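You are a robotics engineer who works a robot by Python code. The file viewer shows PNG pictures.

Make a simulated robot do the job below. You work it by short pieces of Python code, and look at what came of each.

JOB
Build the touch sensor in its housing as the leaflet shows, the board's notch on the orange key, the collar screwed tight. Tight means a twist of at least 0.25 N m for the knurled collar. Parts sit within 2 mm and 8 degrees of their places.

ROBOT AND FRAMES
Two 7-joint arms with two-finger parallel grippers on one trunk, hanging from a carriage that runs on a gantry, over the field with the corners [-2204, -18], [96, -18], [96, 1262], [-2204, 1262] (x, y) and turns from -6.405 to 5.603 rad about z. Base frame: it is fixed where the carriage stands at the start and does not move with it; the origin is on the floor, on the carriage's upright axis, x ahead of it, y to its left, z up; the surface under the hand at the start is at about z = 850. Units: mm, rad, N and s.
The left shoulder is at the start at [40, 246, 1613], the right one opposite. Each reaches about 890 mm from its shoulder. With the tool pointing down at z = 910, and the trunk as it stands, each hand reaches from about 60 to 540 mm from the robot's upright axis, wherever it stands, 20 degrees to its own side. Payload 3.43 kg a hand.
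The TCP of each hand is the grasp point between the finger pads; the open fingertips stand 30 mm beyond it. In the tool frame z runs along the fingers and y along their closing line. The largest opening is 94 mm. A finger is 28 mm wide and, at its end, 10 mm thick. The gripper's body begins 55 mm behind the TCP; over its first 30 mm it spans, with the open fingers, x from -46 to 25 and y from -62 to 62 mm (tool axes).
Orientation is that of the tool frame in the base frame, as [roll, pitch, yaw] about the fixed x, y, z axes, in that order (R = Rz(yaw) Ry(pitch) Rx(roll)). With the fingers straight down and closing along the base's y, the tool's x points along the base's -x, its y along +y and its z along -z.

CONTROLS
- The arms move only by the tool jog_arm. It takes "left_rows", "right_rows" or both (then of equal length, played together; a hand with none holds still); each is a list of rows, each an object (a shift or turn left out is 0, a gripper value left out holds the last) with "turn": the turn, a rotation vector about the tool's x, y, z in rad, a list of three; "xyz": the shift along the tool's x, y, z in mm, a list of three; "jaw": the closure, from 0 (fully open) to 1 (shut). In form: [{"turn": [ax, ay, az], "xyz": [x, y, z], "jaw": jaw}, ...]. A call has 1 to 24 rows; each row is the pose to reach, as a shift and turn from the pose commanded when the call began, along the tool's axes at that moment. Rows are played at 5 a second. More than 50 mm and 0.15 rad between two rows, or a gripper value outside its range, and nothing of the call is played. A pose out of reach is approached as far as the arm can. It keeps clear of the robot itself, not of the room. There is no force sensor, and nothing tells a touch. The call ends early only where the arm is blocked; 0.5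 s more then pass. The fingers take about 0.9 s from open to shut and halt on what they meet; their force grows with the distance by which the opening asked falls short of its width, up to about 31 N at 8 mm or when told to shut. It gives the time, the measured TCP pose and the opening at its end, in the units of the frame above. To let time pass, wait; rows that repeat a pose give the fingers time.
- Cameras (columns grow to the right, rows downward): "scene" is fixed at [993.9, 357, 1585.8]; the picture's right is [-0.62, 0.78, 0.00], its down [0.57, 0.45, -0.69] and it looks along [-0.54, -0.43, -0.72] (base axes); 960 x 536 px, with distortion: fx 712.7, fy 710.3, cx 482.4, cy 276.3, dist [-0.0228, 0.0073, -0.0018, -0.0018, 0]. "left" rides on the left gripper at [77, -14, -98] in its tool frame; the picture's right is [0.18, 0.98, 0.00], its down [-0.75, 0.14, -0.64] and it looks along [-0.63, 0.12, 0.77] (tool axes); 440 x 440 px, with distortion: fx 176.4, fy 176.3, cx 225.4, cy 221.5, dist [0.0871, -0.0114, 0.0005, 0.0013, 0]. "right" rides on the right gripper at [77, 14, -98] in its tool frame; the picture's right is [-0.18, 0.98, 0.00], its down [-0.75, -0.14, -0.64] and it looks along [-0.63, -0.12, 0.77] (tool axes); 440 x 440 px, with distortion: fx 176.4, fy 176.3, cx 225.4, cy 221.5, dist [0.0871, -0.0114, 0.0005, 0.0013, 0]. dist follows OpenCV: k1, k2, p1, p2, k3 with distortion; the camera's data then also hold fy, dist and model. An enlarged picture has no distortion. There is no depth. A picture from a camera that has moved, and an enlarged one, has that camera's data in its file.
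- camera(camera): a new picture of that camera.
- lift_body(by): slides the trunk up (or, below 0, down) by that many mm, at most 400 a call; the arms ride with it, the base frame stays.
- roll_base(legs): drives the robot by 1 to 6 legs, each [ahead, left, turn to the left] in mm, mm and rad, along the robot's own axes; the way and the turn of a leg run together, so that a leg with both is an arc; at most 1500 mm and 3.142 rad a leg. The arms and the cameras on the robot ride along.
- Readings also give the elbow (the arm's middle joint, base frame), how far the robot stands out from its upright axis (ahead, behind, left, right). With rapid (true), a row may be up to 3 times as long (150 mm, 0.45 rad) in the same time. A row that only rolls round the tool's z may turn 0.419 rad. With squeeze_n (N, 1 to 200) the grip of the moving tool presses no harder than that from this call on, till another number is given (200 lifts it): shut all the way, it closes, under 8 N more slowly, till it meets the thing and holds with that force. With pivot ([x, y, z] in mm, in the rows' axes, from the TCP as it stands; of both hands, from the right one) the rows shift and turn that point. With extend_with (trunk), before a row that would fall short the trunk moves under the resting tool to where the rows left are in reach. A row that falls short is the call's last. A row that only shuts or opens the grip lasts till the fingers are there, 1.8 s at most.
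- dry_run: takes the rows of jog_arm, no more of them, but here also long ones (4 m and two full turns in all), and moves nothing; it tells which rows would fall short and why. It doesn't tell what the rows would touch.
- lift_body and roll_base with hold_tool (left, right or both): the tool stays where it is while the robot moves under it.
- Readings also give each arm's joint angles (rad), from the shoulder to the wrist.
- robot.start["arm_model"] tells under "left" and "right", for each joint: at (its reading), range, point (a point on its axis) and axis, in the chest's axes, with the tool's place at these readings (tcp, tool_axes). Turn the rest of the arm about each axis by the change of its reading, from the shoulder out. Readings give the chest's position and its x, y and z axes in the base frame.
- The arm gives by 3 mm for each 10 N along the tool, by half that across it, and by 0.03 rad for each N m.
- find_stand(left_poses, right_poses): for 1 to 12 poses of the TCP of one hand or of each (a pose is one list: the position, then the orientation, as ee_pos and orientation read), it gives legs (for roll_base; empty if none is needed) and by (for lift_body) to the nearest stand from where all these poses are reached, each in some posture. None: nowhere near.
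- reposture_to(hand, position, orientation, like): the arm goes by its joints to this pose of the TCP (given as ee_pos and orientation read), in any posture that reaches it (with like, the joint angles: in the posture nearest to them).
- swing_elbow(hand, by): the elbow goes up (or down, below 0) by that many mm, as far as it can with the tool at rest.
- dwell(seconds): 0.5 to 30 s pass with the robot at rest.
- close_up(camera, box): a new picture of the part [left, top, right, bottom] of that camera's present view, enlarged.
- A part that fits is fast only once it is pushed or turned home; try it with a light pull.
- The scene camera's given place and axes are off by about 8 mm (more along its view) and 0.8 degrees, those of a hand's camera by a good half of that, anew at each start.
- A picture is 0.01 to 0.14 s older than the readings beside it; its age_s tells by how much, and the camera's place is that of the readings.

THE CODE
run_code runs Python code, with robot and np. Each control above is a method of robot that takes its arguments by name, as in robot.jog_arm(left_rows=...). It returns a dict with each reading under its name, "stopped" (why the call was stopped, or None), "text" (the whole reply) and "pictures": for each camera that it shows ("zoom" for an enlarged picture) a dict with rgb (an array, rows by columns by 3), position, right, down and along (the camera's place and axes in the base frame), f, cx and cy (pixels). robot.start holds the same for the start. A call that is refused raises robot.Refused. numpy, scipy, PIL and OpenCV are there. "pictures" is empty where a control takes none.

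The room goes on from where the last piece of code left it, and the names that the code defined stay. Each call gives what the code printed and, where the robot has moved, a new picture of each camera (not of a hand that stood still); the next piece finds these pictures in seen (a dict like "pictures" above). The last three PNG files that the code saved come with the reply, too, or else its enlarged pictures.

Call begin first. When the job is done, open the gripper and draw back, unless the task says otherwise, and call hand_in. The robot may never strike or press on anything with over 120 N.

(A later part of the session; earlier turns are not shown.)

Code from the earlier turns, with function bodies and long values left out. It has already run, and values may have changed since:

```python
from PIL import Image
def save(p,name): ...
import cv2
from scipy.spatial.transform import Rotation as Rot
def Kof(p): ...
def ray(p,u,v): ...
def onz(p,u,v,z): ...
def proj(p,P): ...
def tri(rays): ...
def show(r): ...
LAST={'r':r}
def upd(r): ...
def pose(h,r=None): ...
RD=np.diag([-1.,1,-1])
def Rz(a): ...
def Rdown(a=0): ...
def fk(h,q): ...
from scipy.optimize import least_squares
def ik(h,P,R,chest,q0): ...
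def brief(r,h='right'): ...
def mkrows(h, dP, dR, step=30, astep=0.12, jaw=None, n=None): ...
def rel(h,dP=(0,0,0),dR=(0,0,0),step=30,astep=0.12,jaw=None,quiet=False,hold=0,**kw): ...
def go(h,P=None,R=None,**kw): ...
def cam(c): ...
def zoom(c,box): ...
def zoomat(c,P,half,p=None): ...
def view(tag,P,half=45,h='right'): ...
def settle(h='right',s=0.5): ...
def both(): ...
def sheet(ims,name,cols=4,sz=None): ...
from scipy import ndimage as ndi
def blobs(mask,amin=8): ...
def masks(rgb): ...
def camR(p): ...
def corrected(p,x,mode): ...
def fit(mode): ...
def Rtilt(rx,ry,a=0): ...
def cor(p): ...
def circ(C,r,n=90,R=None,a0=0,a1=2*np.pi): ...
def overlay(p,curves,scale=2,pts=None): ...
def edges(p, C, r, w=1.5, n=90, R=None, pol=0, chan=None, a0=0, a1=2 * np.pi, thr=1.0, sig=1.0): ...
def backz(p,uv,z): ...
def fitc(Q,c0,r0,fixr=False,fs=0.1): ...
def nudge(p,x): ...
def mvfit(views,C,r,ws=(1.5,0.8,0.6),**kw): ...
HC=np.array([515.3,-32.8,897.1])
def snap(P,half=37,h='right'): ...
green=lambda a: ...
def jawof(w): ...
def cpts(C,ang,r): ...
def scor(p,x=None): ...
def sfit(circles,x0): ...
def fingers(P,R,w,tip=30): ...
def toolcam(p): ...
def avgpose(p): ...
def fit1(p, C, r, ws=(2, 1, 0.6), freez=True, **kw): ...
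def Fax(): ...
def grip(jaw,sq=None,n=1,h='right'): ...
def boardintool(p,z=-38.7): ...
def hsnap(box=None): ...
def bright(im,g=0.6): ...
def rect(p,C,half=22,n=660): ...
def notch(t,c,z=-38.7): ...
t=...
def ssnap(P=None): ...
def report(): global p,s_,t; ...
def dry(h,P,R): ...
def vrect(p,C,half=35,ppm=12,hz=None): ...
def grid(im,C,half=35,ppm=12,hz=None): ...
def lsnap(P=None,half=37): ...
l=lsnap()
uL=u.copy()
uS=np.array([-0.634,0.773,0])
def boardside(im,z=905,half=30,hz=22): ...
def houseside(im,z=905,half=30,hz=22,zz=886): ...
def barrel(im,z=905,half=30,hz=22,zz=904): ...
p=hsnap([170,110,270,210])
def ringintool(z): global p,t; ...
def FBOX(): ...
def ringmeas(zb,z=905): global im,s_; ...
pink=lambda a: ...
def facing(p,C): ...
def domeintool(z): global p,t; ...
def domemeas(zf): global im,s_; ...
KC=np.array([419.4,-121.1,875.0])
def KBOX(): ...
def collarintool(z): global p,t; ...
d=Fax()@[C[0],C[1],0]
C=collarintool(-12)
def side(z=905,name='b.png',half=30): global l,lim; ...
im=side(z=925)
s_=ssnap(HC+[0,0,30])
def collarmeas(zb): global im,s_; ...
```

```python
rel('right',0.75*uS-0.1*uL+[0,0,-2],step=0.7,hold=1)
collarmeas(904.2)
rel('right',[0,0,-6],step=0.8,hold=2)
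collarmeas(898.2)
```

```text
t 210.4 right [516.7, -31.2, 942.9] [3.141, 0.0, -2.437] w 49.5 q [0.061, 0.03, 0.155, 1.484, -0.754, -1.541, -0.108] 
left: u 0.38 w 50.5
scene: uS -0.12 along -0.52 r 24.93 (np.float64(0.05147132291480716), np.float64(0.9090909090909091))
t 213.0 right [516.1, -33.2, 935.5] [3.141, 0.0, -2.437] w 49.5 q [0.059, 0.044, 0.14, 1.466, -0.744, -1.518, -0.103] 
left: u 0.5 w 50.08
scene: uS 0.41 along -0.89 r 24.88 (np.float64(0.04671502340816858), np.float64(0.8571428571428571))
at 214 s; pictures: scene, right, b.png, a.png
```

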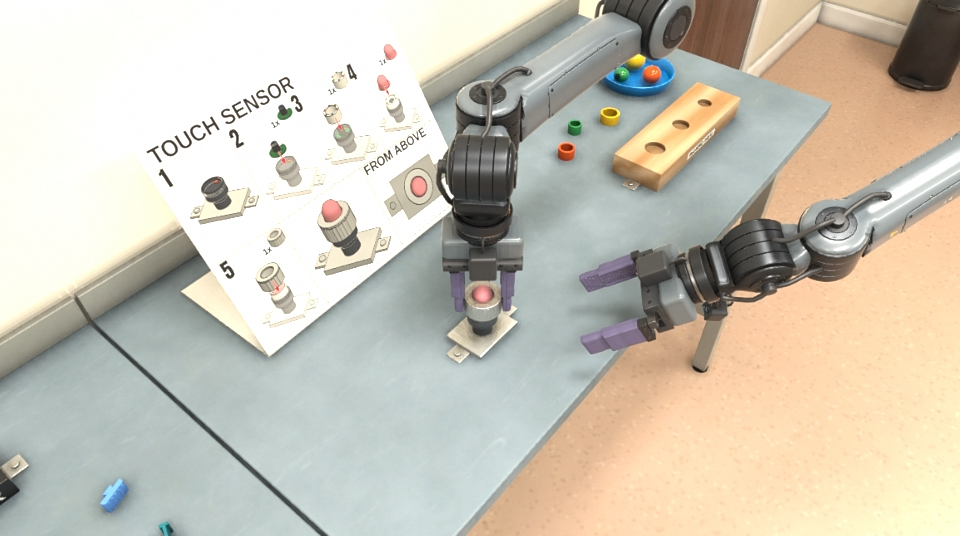

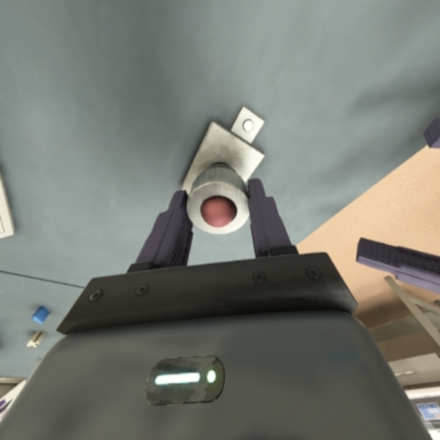

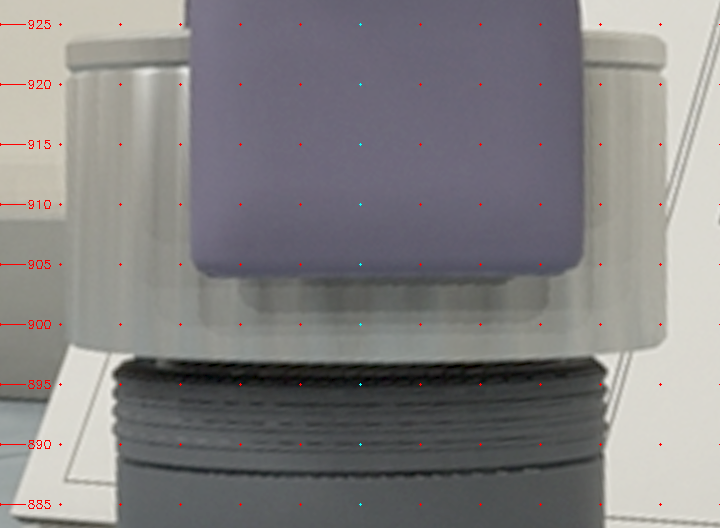

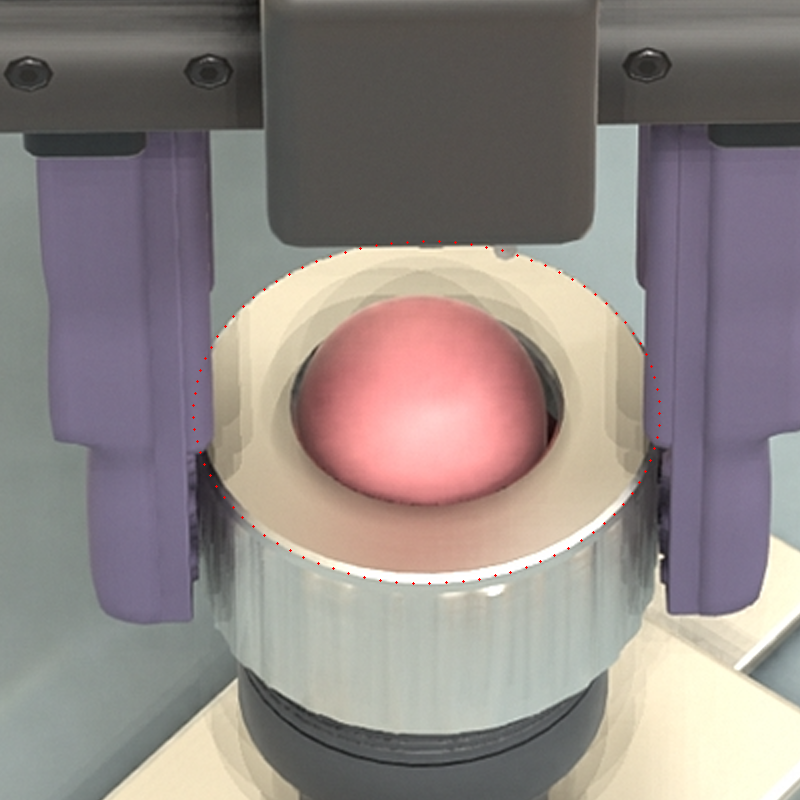

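```python
def collartop(im,z=905):
    # height of the dark groove under the collar's top plate, at both sides
    a=im.astype(float).mean(2);out=[]
    for x0,x1 in((85,125),(600,640)):
        col=a[:,x0:x1].mean(1);hp=col-ndi.uniform_filter1d(col,15);k=np.argmin(hp[20:260])+20;out.append(round(z+22-(k+.5)/12,2))
    return out
print(collartop(im))
ims=[]
for dz,lat in((-1.5,-0.25*uS-0.35*uL),(-1.5,0),(-1.5,0)):
    rel('right',lat+np.array([0,0,dz]),step=0.4,hold=2)
    settle();im=side();zt=collartop(im);print('groove',zt);ims.append(grid(bright(im),[0,0,905],30,12,22))
collarmeas(np.mean(zt)-23.2)
sheet(ims,'b.png',2)
```

```text
[np.float64(921.46), np.float64(921.54)]
t 214.8 right [516.8, -31.3, 936.6] [3.141, 0.0, -2.437] w 49.5 q [0.061, 0.045, 0.136, 1.464, -0.742, -1.517, -0.101] 
groove [np.float64(921.29), np.float64(921.29)]
t 216.7 right [517.6, -33.5, 932.6] [3.14, 0.0, -2.437] w 49.5 q [0.063, 0.051, 0.131, 1.454, -0.738, -1.506, -0.101] 
groove [np.float64(918.54), np.float64(918.54)]
t 218.5 right [517.5, -33.4, 932.2] [3.141, 0.0, -2.437] w 49.5 q [0.061, 0.054, 0.126, 1.45, -0.735, -1.503, -0.099] 
groove [np.float64(916.88), np.float64(917.12)]
left: u -0.04 w 50.17
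scene: uS -0.15 along -0.4 r 24.95 (np.float64(0.07483136109119215), np.float64(0.8315789473684211))
at 220 s; pictures: scene, right, a.png, b.png
```

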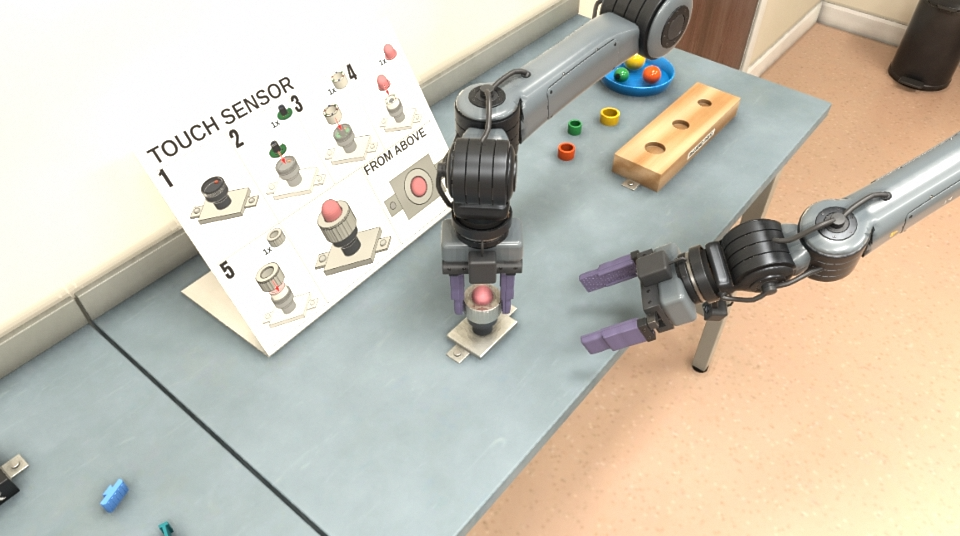

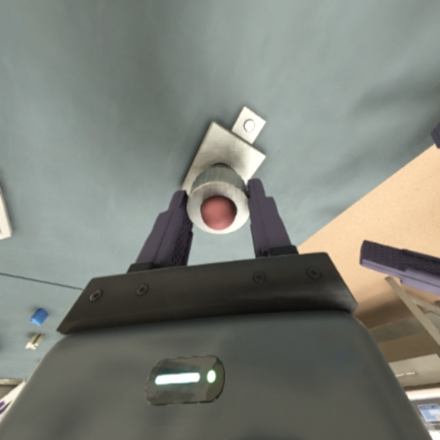

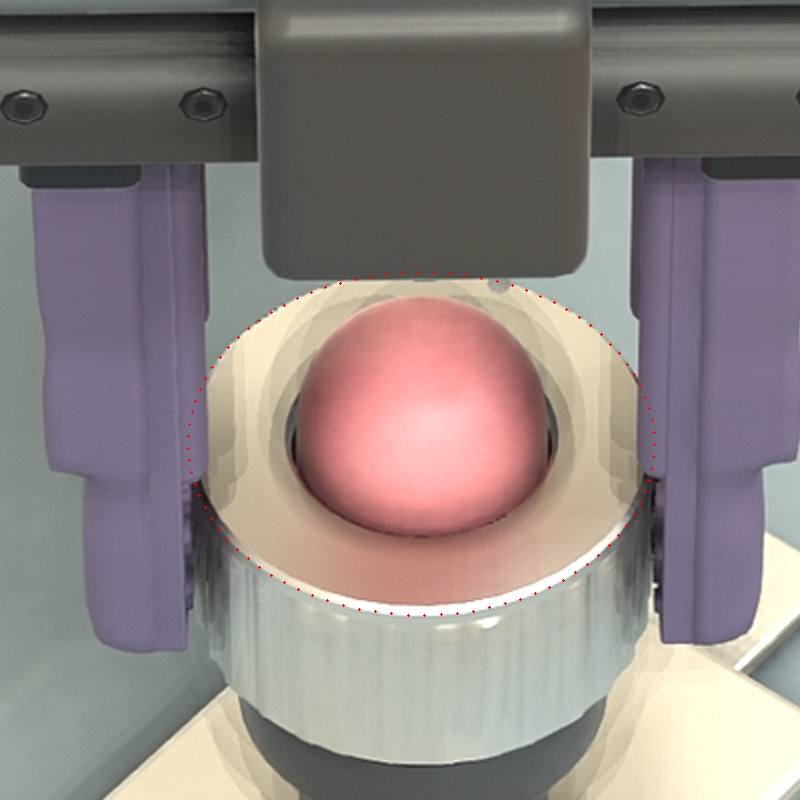

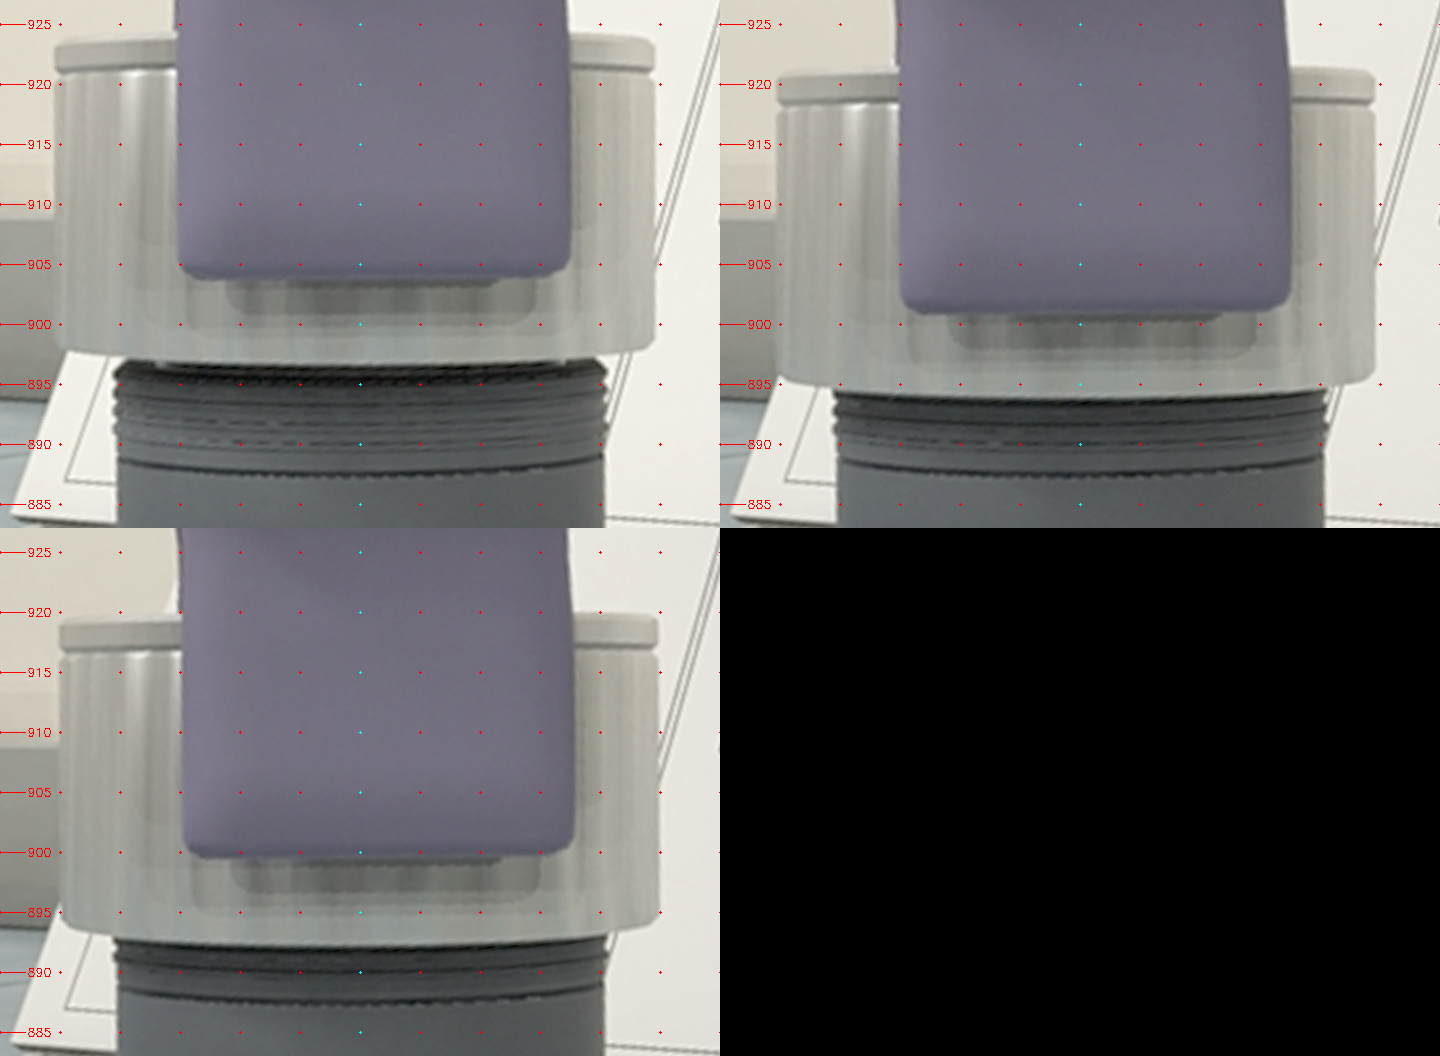

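```python
ims=[];zprev=np.mean(zt);stuck=0
for k in range(4):
    rel('right',[0,0,-1.0],step=0.4,hold=2)
    settle();im=side();zt=collartop(im);print('groove',zt);ims.append(grid(bright(im),[0,0,905],30,12,22))
    stuck=stuck+1 if zprev-np.mean(zt)<0.35 else 0
    zprev=np.mean(zt)
    if stuck==2: break
collarmeas(np.mean(zt)-23.2)
```

```text
t 220.6 right [517.5, -33.4, 932.2] [3.141, -0.002, -2.437] w 49.5 q [0.063, 0.054, 0.124, 1.45, -0.733, -1.503, -0.098] 
groove [np.float64(916.88), np.float64(917.12)]
t 222.2 right [517.5, -33.4, 932.2] [3.141, -0.002, -2.437] w 49.5 q [0.063, 0.054, 0.126, 1.45, -0.735, -1.503, -0.099] 
groove [np.float64(916.96), np.float64(917.21)]
left: u 0.0 w 50.08
scene: uS -0.16 along -0.31 r 24.96 (np.float64(0.07299342042041701), np.float64(0.8526315789473684))
at 223 s; pictures: scene, b.png, a.png
```

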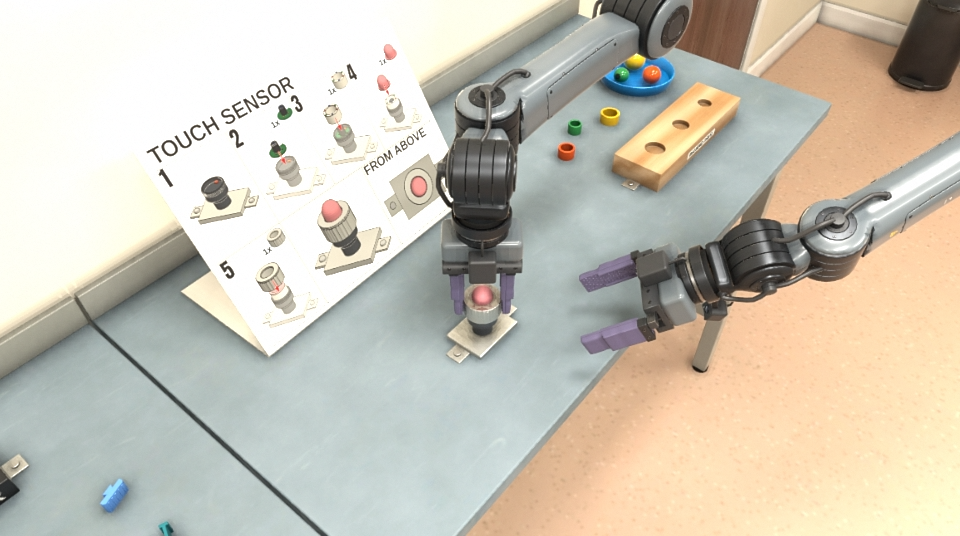

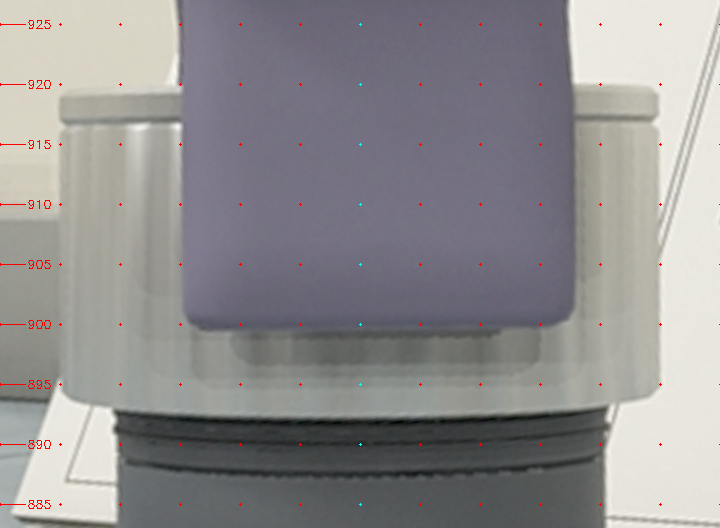

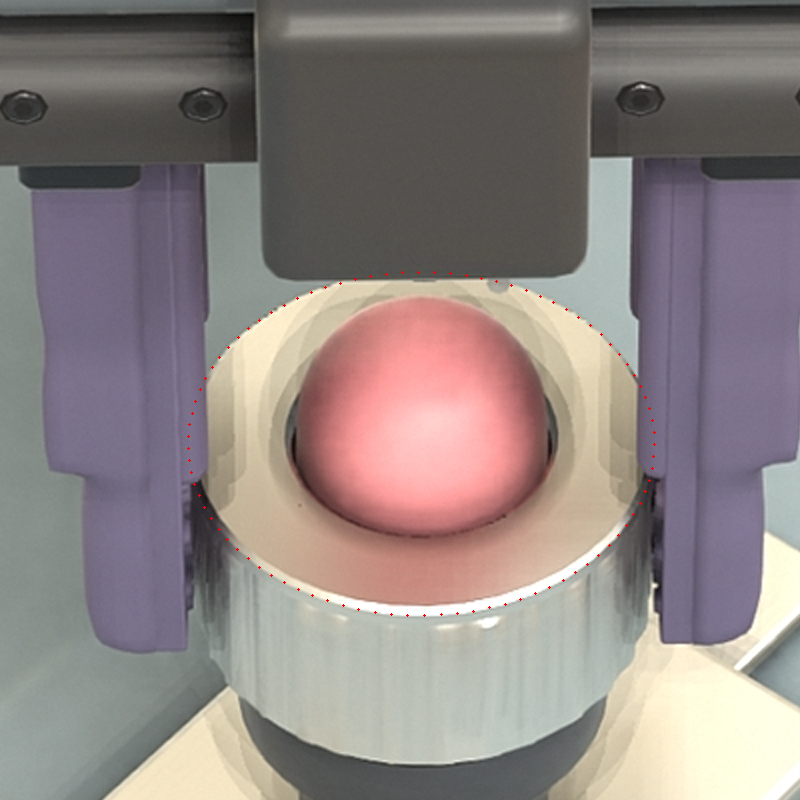

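```python
print(robot.dry_run(right_rows=[{'turn':[0,0,0.3*i]} for i in range(1,11)])['text'])
def groove(z=905):
    global im
    im=side(z=z);a=im.astype(float).mean(2);rgb=im.astype(float);out=[]
    for xm in range(-21,22,3):
        x0=int((xm+30)*12)-12;x1=x0+24
        blk=rgb[100:240,x0:x1].mean((0,1))
        if blk[2]>blk[1]+3 or blk.mean()<110: continue
        col=a[:,x0:x1].mean(1);hp=col-ndi.uniform_filter1d(col,15);k=np.argmin(hp[90:230])+90
        if hp[k]<-3: out.append((xm,round(z+22-(k+.5)/12,2)))
    return out
def yawnow():
    F=Fax();return np.degrees(np.arctan2(F[1,0],F[0,0]))
rel('right',[0,0,0.5]);ims=[]
for k in range(3):
    r=rel('right',[0,0,-0.25],[0,0,-np.radians(53)],astep=0.1,hold=1)
    settle();g=groove();print(round(yawnow(),1),[(a,float(b)) for a,b in g]);ims.append(grid(bright(im),[0,0,905],30,12,22))
    if r['stopped']: break
sheet(ims,'b.png',2)
```

```text
every row is in reach
t 223.5 right [517.5, -33.4, 932.2] [3.141, -0.002, -2.437] w 49.5 q [0.063, 0.054, 0.126, 1.45, -0.735, -1.503, -0.099] 
t 225.8 right [517.5, -33.7, 932.0] [-3.141, 0.002, 2.923] w 49.5 q [0.017, 0.016, 0.079, 1.504, -0.274, -1.517, 0.412] 
-12.6 [(-6, 916.71), (-3, 916.71), (0, 916.71), (3, 916.79), (6, 916.79), (9, 916.79), (12, 916.79), (15, 916.79), (18, 916.79), (21, 916.79)]
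t 228.6 right [516.2, -32.3, 931.9] [3.14, 0.005, 1.997] w 49.5 q [0.014, -0.007, 0.007, 1.508, 0.195, -1.518, 0.942] 
-65.8 [(-21, 916.21), (-18, 916.29), (-15, 916.29), (-12, 916.38), (-9, 916.38), (-6, 916.38), (-3, 916.38), (0, 916.46), (3, 916.46), (9, 916.46)]
t 231.5 right [515.8, -32.3, 931.7] [3.141, 0.001, 1.069] w 49.5 q [0.044, -0.033, -0.037, 1.475, 0.592, -1.508, 1.518] 
-118.8 [(-21, 919.29), (-18, 916.12), (-15, 916.12), (-12, 916.21), (-9, 916.21), (-6, 916.29)]
at 232 s; pictures: scene, right, b.png
```

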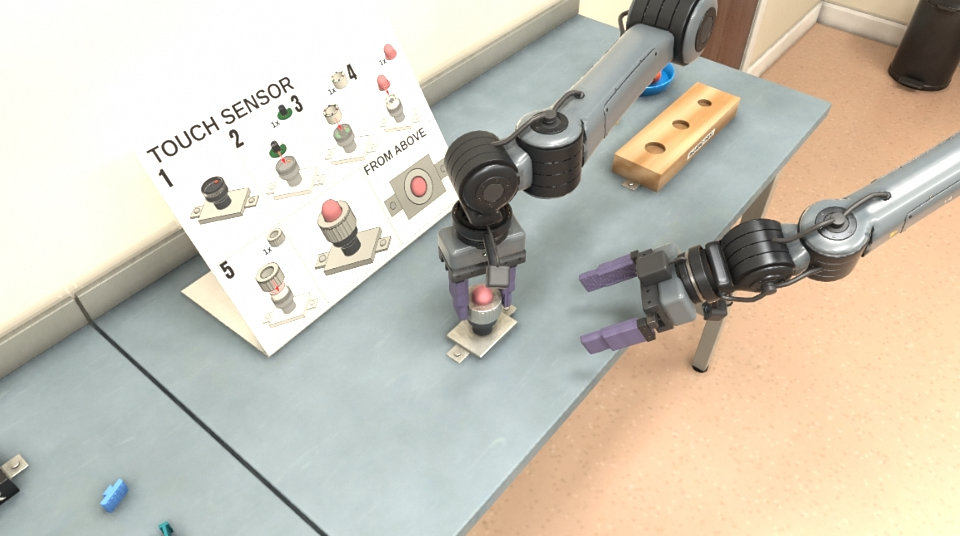

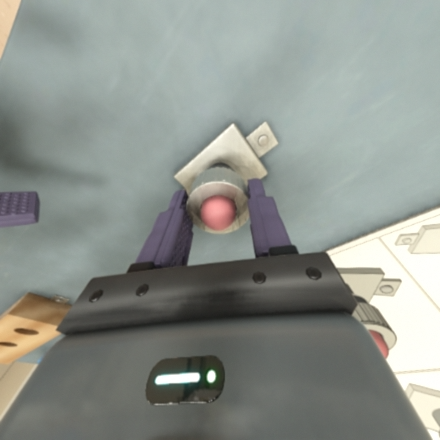

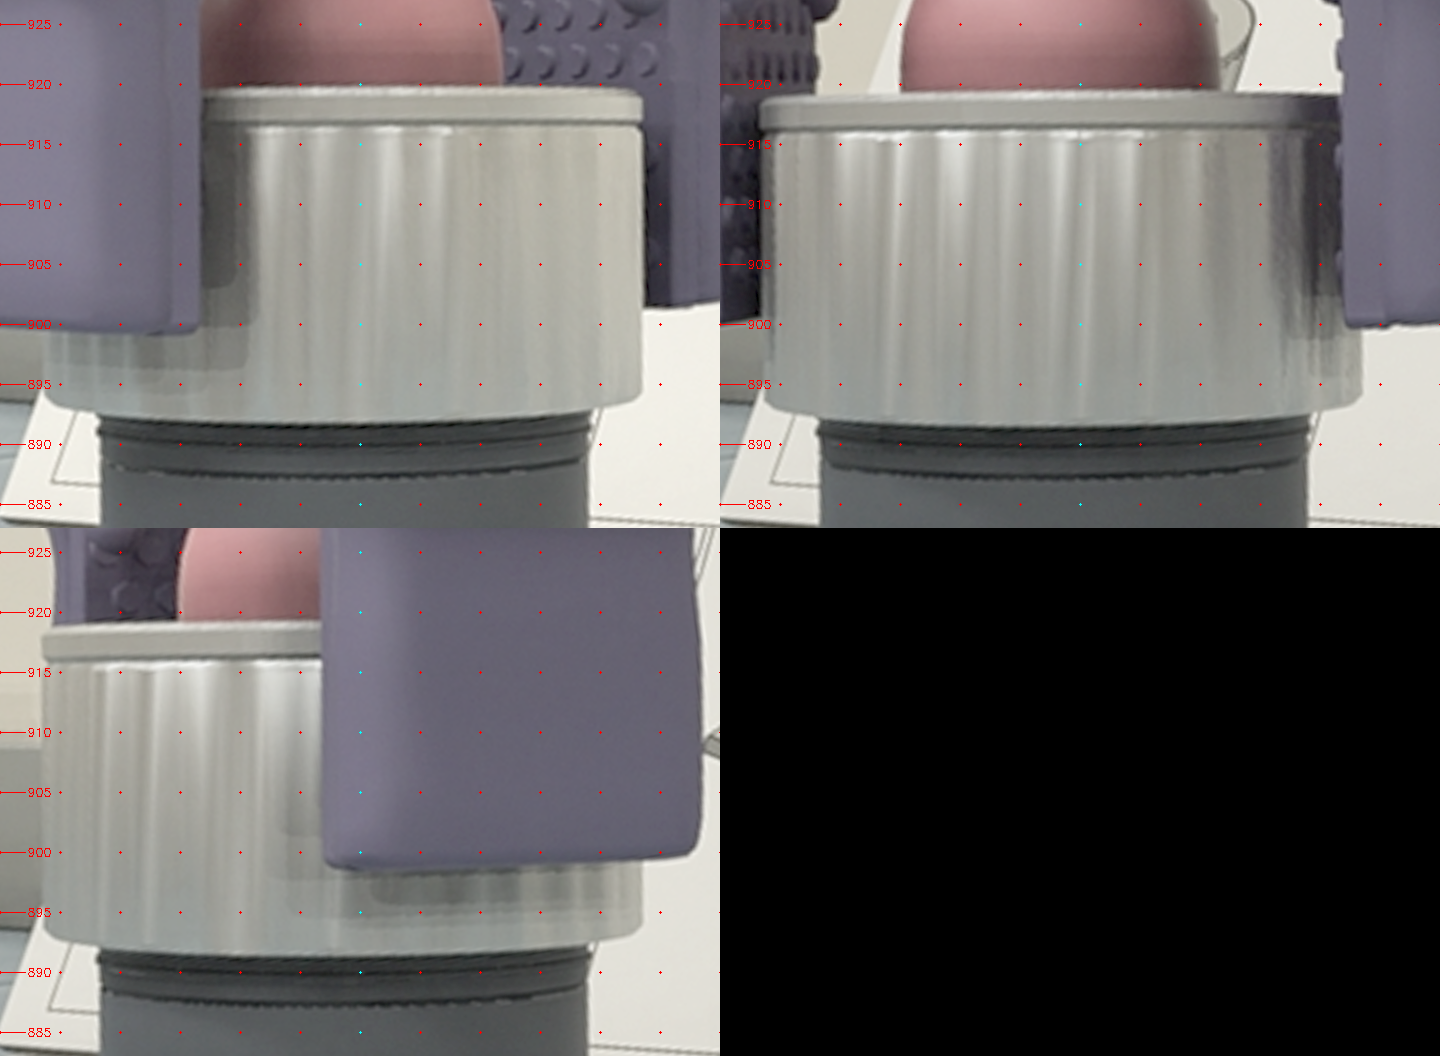

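```python
def relz():
    # collar's bottom edge and groove against the housing's own thread line, in the left camera
    g=groove();a=im.astype(float).mean(2)
    row=a[int((927-885.5)*12):int((927-884)*12)].mean(0);d=np.gradient(row);L=np.argmin(d[60:160])+60;Rr=np.argmax(d[560:660])+560;xc=(L+Rr)//2
    col=a[:,xc-40:xc+40].mean(1);d=np.gradient(col);k0=int((927-895)*12);k=np.argmin(d[k0:k0+120])+k0
    gz=[b for a_,b in g if abs(b-np.median([x[1] for x in g]))<0.4]
    print('yaw',round(yawnow(),1),'groove',round(np.mean(gz),2),'bottom edge',round(927-(k+.5)/12,2),'housing u',round(xc/12-30,2))
    return np.mean(gz)
def centre_on_collar(ztop):
    global p,t
    p=hsnap(KBOX());P,R=avgpose(p);F=R@RD;t=toolcam(p);C=F.T@(np.array([HC[0],HC[1],ztop])-P);ex=C.copy()
    for w in(2.0,1.0):
        e=edges(t,C,24.9,w,n=90,pol=0,thr=1.5);f=lambda x:np.linalg.norm(backz(t,e,x[2])[:,:2]-x[:2],axis=1)-24.9
        s=least_squares(lambda x:np.r_[f(x),(x[2]-ex[2])*0.3],C,loss='cauchy',f_scale=0.1);C=s.x
    print('collar in hand: expected',ex,'fit',C,np.median(np.abs(s.fun)).round(3));return C
def back(to_deg,gz):
    grip(jawof(66),n=2)
    rel('right',[0,0,0],[0,0,np.radians(to_deg-yawnow())],astep=0.14)
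    # level the tool and centre it
    P,R=pose('right');lev=Rot.from_matrix(Rdown(np.radians(yawnow()))@R.T).as_rotvec()
    C=centre_on_collar(gz+2.5);d=Fax()@[C[0],C[1]-0.3,0]
    rel('right',[0.7*d[0],0.7*d[1],C[2]+12],0.6*lev,hold=1)
    return centre_on_collar(gz+2.5)
gz=relz()
C=back(90,gz);gz=relz()
Image.fromarray(overlay(t,[circ(C,24.9)],2)).save('a.png')
```

```text
yaw -118.8 groove 916.19 bottom edge 891.38 housing u -1.42
t 232.9 right [515.9, -31.9, 928.9] [3.141, 0.001, 1.069] w 66.6 q [0.047, -0.037, -0.033, 1.466, 0.59, -1.503, 1.517] 
t 239.3 right [515.0, -33.4, 930.8] [3.141, -0.002, -1.571] w 66.6 q [0.14, 0.155, 0.058, 1.356, -1.148, -1.414, -0.506] 
collar in hand: expected [ -0.63   -0.189 -11.683] fit [  0.702  -0.106 -12.058] 0.045
t 240.3 right [516.9, -31.2, 930.6] [3.141, 0.001, -1.575] w 66.6 q [0.143, 0.154, 0.056, 1.353, -1.145, -1.414, -0.504] 
collar in hand: expected [ -1.519   0.829 -12.334] fit [  0.157   1.092 -12.519] 0.049
yaw 89.8 groove 917.27 bottom edge 892.38 housing u -0.92
at 241 s; pictures: scene, right, b.png, a.png
```

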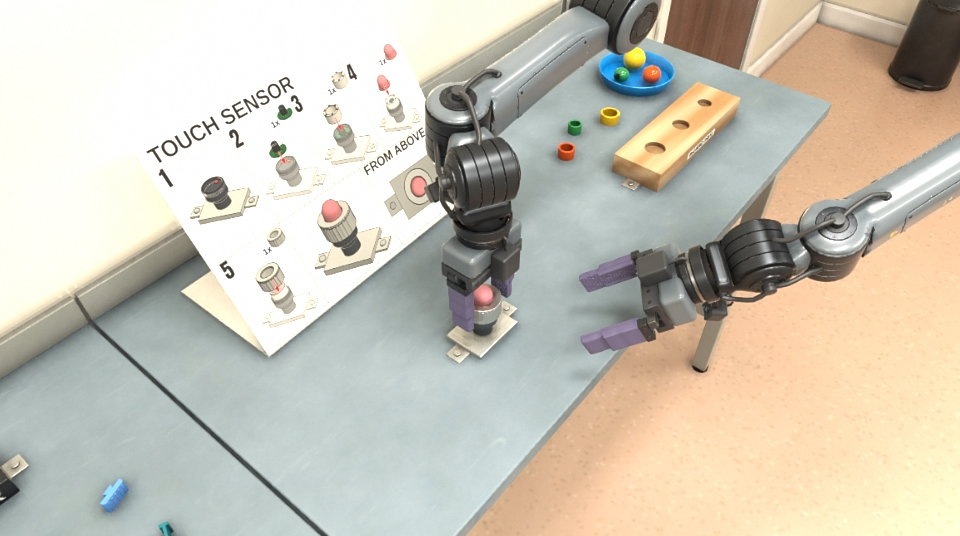

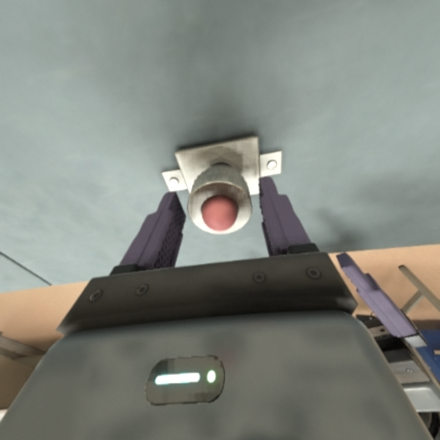

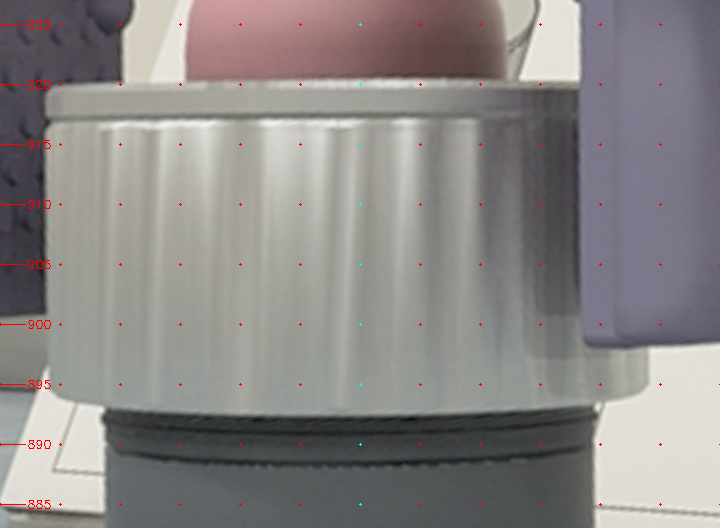

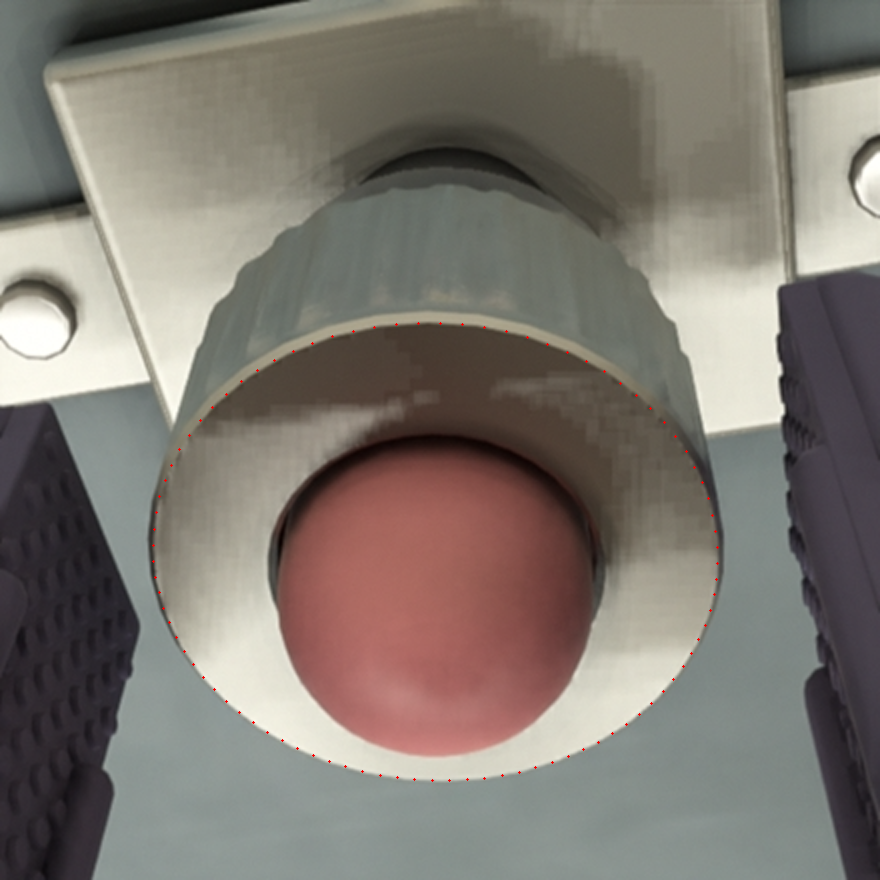

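```python
def lbig():
    l=lsnap([HC[0],HC[1],900]);C=np.array([HC[0],HC[1],900]);return l,vrect(l,C,30,12,40)[0]
REF={}
def shiftof(im):
    a=cv2.GaussianBlur(im.mean(2).astype(np.float32),(0,0),1.5);y0=int((940-883)*12);y1=int((940-866)*12)
    if 'a' not in REF: REF['a']=a[y0:y1,70:650].copy()
    m=cv2.matchTemplate(a[y0-40:y1+40,30:690],REF['a'],cv2.TM_CCOEFF_NORMED);_,v,_,loc=cv2.minMaxLoc(m);return (loc[0]-40)/12,-(loc[1]-40)/12,v
def relz():
    global im,IMB
    l,b=lbig();du,dz,v=shiftof(b)
    M=np.float32([[1,0,-du*12-0.92*-12],[0,1,dz*12+12]]);IMB=cv2.warpAffine(b,M,(b.shape[1],b.shape[0]))   # back to the calibrated frame
    a=IMB.astype(float).mean(2);out=[]
    for xm in range(-21,22,3):
        x0=int((xm+30)*12)-12;x1=x0+24;blk=IMB[int((940-914)*12):int((940-905)*12),x0:x1].astype(float).mean((0,1))
        if blk[2]>blk[1]+3 or blk.mean()<110: continue
        col=a[:,x0:x1].mean(1);hp=col-ndi.uniform_filter1d(col,15);k0=int((940-917.5)*12);k=np.argmin(hp[k0:k0+80])+k0
        if hp[k]<-3: out.append(940-(k+.5)/12)
    col=a[:,320:400].mean(1);d=np.gradient(col);k0=int((940-895)*12);k=np.argmin(d[k0:k0+120])+k0
    gz=np.median(out);print('yaw',round(yawnow(),1),'groove',round(gz,2),'bottom edge',round(940-(k+.5)/12,2),'cam shift',round(du,2),round(dz,2),round(v,3))
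    im=grid(bright(IMB),[0,0,900],30,12,40)[:780];return gz
gz=relz()
rel('right',Fax()@[0,0.4,0],hold=1)
grip(1,12,3);ims=[]
for k in range(3):
    r=rel('right',[0,0,-0.39],[0,0,-np.radians(70)],astep=0.1,hold=1)
    settle();gz=relz();ims.append(im)
    if r['stopped']: break
sheet(ims,'b.png',3,(480,520))
```

```text
yaw 89.8 groove 916.29 bottom edge 891.38 cam shift 0.0 0.0 1.0
t 241.2 right [517.0, -29.4, 929.6] [3.141, -0.001, -1.575] w 66.6 q [0.141, 0.154, 0.054, 1.354, -1.145, -1.414, -0.503] 
t 243.2 right [516.5, -29.6, 929.4] [-3.138, 0.005, -1.571] w 49.3 q [0.138, 0.155, 0.056, 1.358, -1.147, -1.407, -0.506] 
t 246.2 right [517.6, -31.9, 928.9] [-3.14, 0.007, -2.79] w 49.3 q [0.042, 0.045, 0.106, 1.468, -0.579, -1.496, 0.119] 
yaw 19.9 groove 916.04 bottom edge 890.96 cam shift 0.08 0.08 0.998
t 249.7 right [516.4, -34.4, 929.1] [-3.137, 0.011, 2.269] w 49.3 q [0.012, 0.009, 0.023, 1.503, 0.038, -1.513, 0.812] 
yaw -50.2 groove 915.62 bottom edge 890.62 cam shift 1.42 0.17 0.998
t 253.0 right [515.5, -34.2, 928.7] [-3.134, 0.009, 1.044] w 49.3 q [0.059, -0.037, -0.042, 1.45, 0.651, -1.51, 1.491] 
yaw -120.3 groove 915.38 bottom edge 890.38 cam shift 1.42 0.17 0.998
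at 254 s; pictures: scene, right, b.png
```

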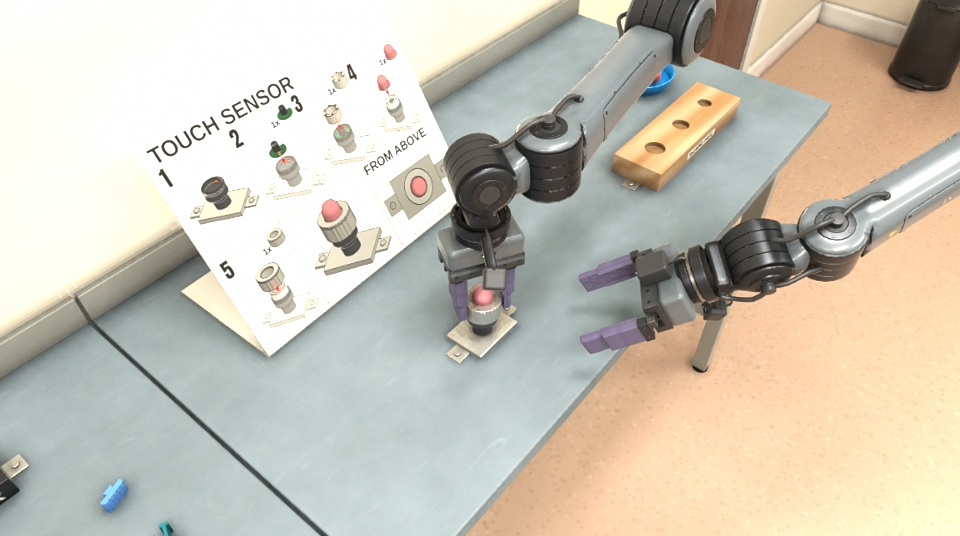

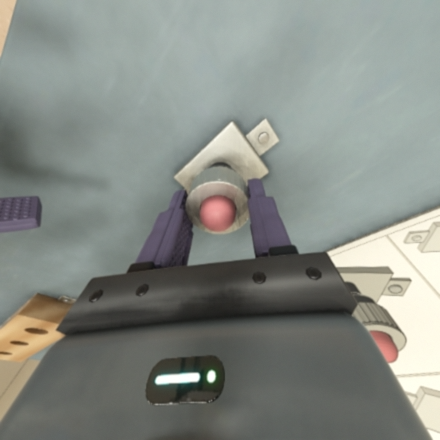

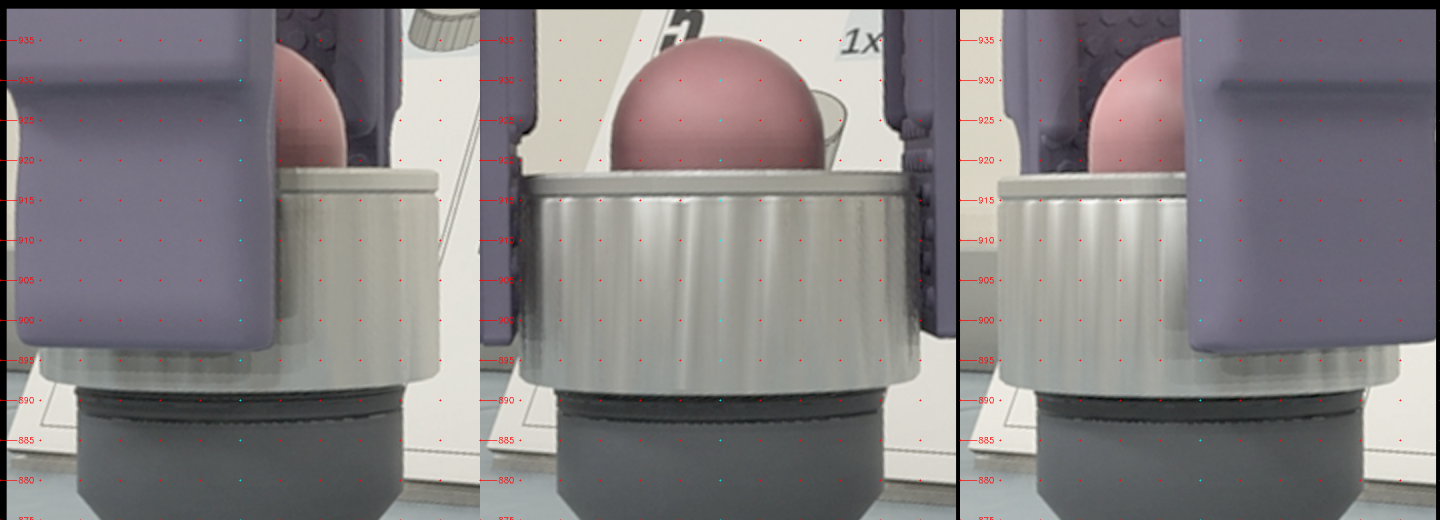

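```python
def centre_on_collar(ztop):
    global p,t
    p=hsnap(KBOX());P,R=avgpose(p);F=R@RD;t=toolcam(p);C=F.T@(np.array([HC[0],HC[1],ztop])-P);C[2]+=0.5;ex=C.copy()
    for w in(2.0,1.0):
        e=edges(t,C,25,w,n=90,pol=0,thr=1.5);c=fitc(backz(t,e,C[2]),C,25);C[:2]=c[0][:2]
    print('collar in hand: expected',ex,'fit',C,c[0][2].round(2),c[1].round(3));return 0.65*C+0.35*ex
def back(to_deg,gz):
    grip(jawof(66),n=2)
    rel('right',[0,0,0],[0,0,np.radians(to_deg-yawnow())],astep=0.14)
    P,R=pose('right');lev=Rot.from_matrix(Rdown(np.radians(yawnow()))@R.T).as_rotvec()
    C=centre_on_collar(gz+2.5);d=Fax()@[C[0],C[1]-0.3,0]
    rel('right',[0.75*d[0],0.75*d[1],C[2]+12.5],0.6*lev,hold=1)
    return centre_on_collar(gz+2.5)
def stroke(deg,n,sq):
    global gz
    grip(1,sq,3)
    for k in range(n):
        r=rel('right',[0,0,-1.6*deg/n/360],[0,0,-np.radians(deg/n)],astep=0.1,hold=1)
        settle();gz=relz();ims.append(im)
        if r['stopped']: break
ims=[]
back(90,gz);stroke(210,2,10)
back(90,gz);stroke(210,3,10)
sheet(ims,'b.png',3,(480,520))
```

```text
t 254.5 right [516.4, -31.8, 928.1] [-3.128, 0.009, 1.046] w 66.4 q [0.063, -0.037, -0.045, 1.447, 0.653, -1.517, 1.494] 
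t 260.8 right [515.3, -31.7, 928.0] [-3.131, 0.017, -1.566] w 66.4 q [0.134, 0.164, 0.054, 1.356, -1.145, -1.381, -0.517] 
collar in hand: expected [-1.21  -0.416 -9.827] fit [-1.112  0.365 -9.827] 24.63 0.056
t 261.8 right [516.3, -31.4, 930.2] [-3.138, 0.013, -1.566] w 66.4 q [0.141, 0.154, 0.068, 1.353, -1.159, -1.401, -0.511] 
collar in hand: expected [ -1.692   0.941 -12.391] fit [ -0.044   0.87  -12.391] 24.82 0.069
t 264.9 right [515.8, -32.5, 930.5] [-3.137, 0.007, -1.567] w 49.0 q [0.14, 0.155, 0.065, 1.354, -1.155, -1.403, -0.51] 
t 269.0 right [515.8, -32.4, 930.5] [-3.139, 0.005, 2.886] w 49.0 q [0.017, 0.021, 0.079, 1.499, -0.286, -1.513, 0.464] 
yaw -14.8 groove 915.04 bottom edge 889.96 cam shift 0.25 -0.25 0.998
t 273.7 right [515.9, -32.4, 930.2] [-3.139, 0.007, 1.049] w 49.0 q [0.056, -0.037, -0.042, 1.457, 0.637, -1.508, 1.501] 
yaw -119.9 groove 914.46 bottom edge 889.46 cam shift 0.25 -0.25 0.999
t 275.7 right [515.9, -32.5, 930.3] [-3.141, 0.007, 1.049] w 65.8 q [0.056, -0.037, -0.042, 1.457, 0.637, -1.506, 1.499] 
t 282.1 right [515.6, -32.9, 930.8] [-3.141, 0.017, -1.57] w 65.8 q [0.147, 0.157, 0.07, 1.344, -1.185, -1.396, -0.485] 
collar in hand: expected [  0.162   0.505 -13.6  ] fit [  0.354  -0.085 -13.6  ] 24.79 0.043
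t 283.1 right [516.3, -32.3, 929.0] [-3.136, 0.011, -1.57] w 65.8 q [0.141, 0.168, 0.051, 1.351, -1.166, -1.388, -0.483] 
collar in hand: expected [ -0.208  -0.764 -12.706] fit [  0.813  -0.115 -12.706] 24.54 0.068
t 285.8 right [516.7, -32.4, 929.0] [-3.136, 0.011, -1.57] w 49.5 q [0.141, 0.168, 0.049, 1.349, -1.166, -1.386, -0.483] 
t 288.7 right [516.7, -32.1, 928.6] [-3.131, 0.007, -2.79] w 49.9 q [0.04, 0.056, 0.098, 1.468, -0.597, -1.491, 0.145] 
yaw 20.0 groove 915.88 bottom edge 889.12 cam shift 0.25 -0.17 0.999
t 292.1 right [517.0, -32.9, 928.4] [-3.134, 0.005, 2.271] w 49.6 q [0.014, 0.009, 0.026, 1.497, 0.019, -1.518, 0.827] 
yaw -50.0 groove 913.79 bottom edge 888.79 cam shift 0.25 -0.25 0.998
t 295.5 right [517.1, -33.0, 928.1] [-3.132, 0.005, 1.054] w 49.6 q [0.059, -0.04, -0.033, 1.449, 0.628, -1.506, 1.497] 
yaw -119.7 groove 915.04 bottom edge 888.54 cam shift 0.25 -0.25 0.999
at 296 s; pictures: scene, b.png
```

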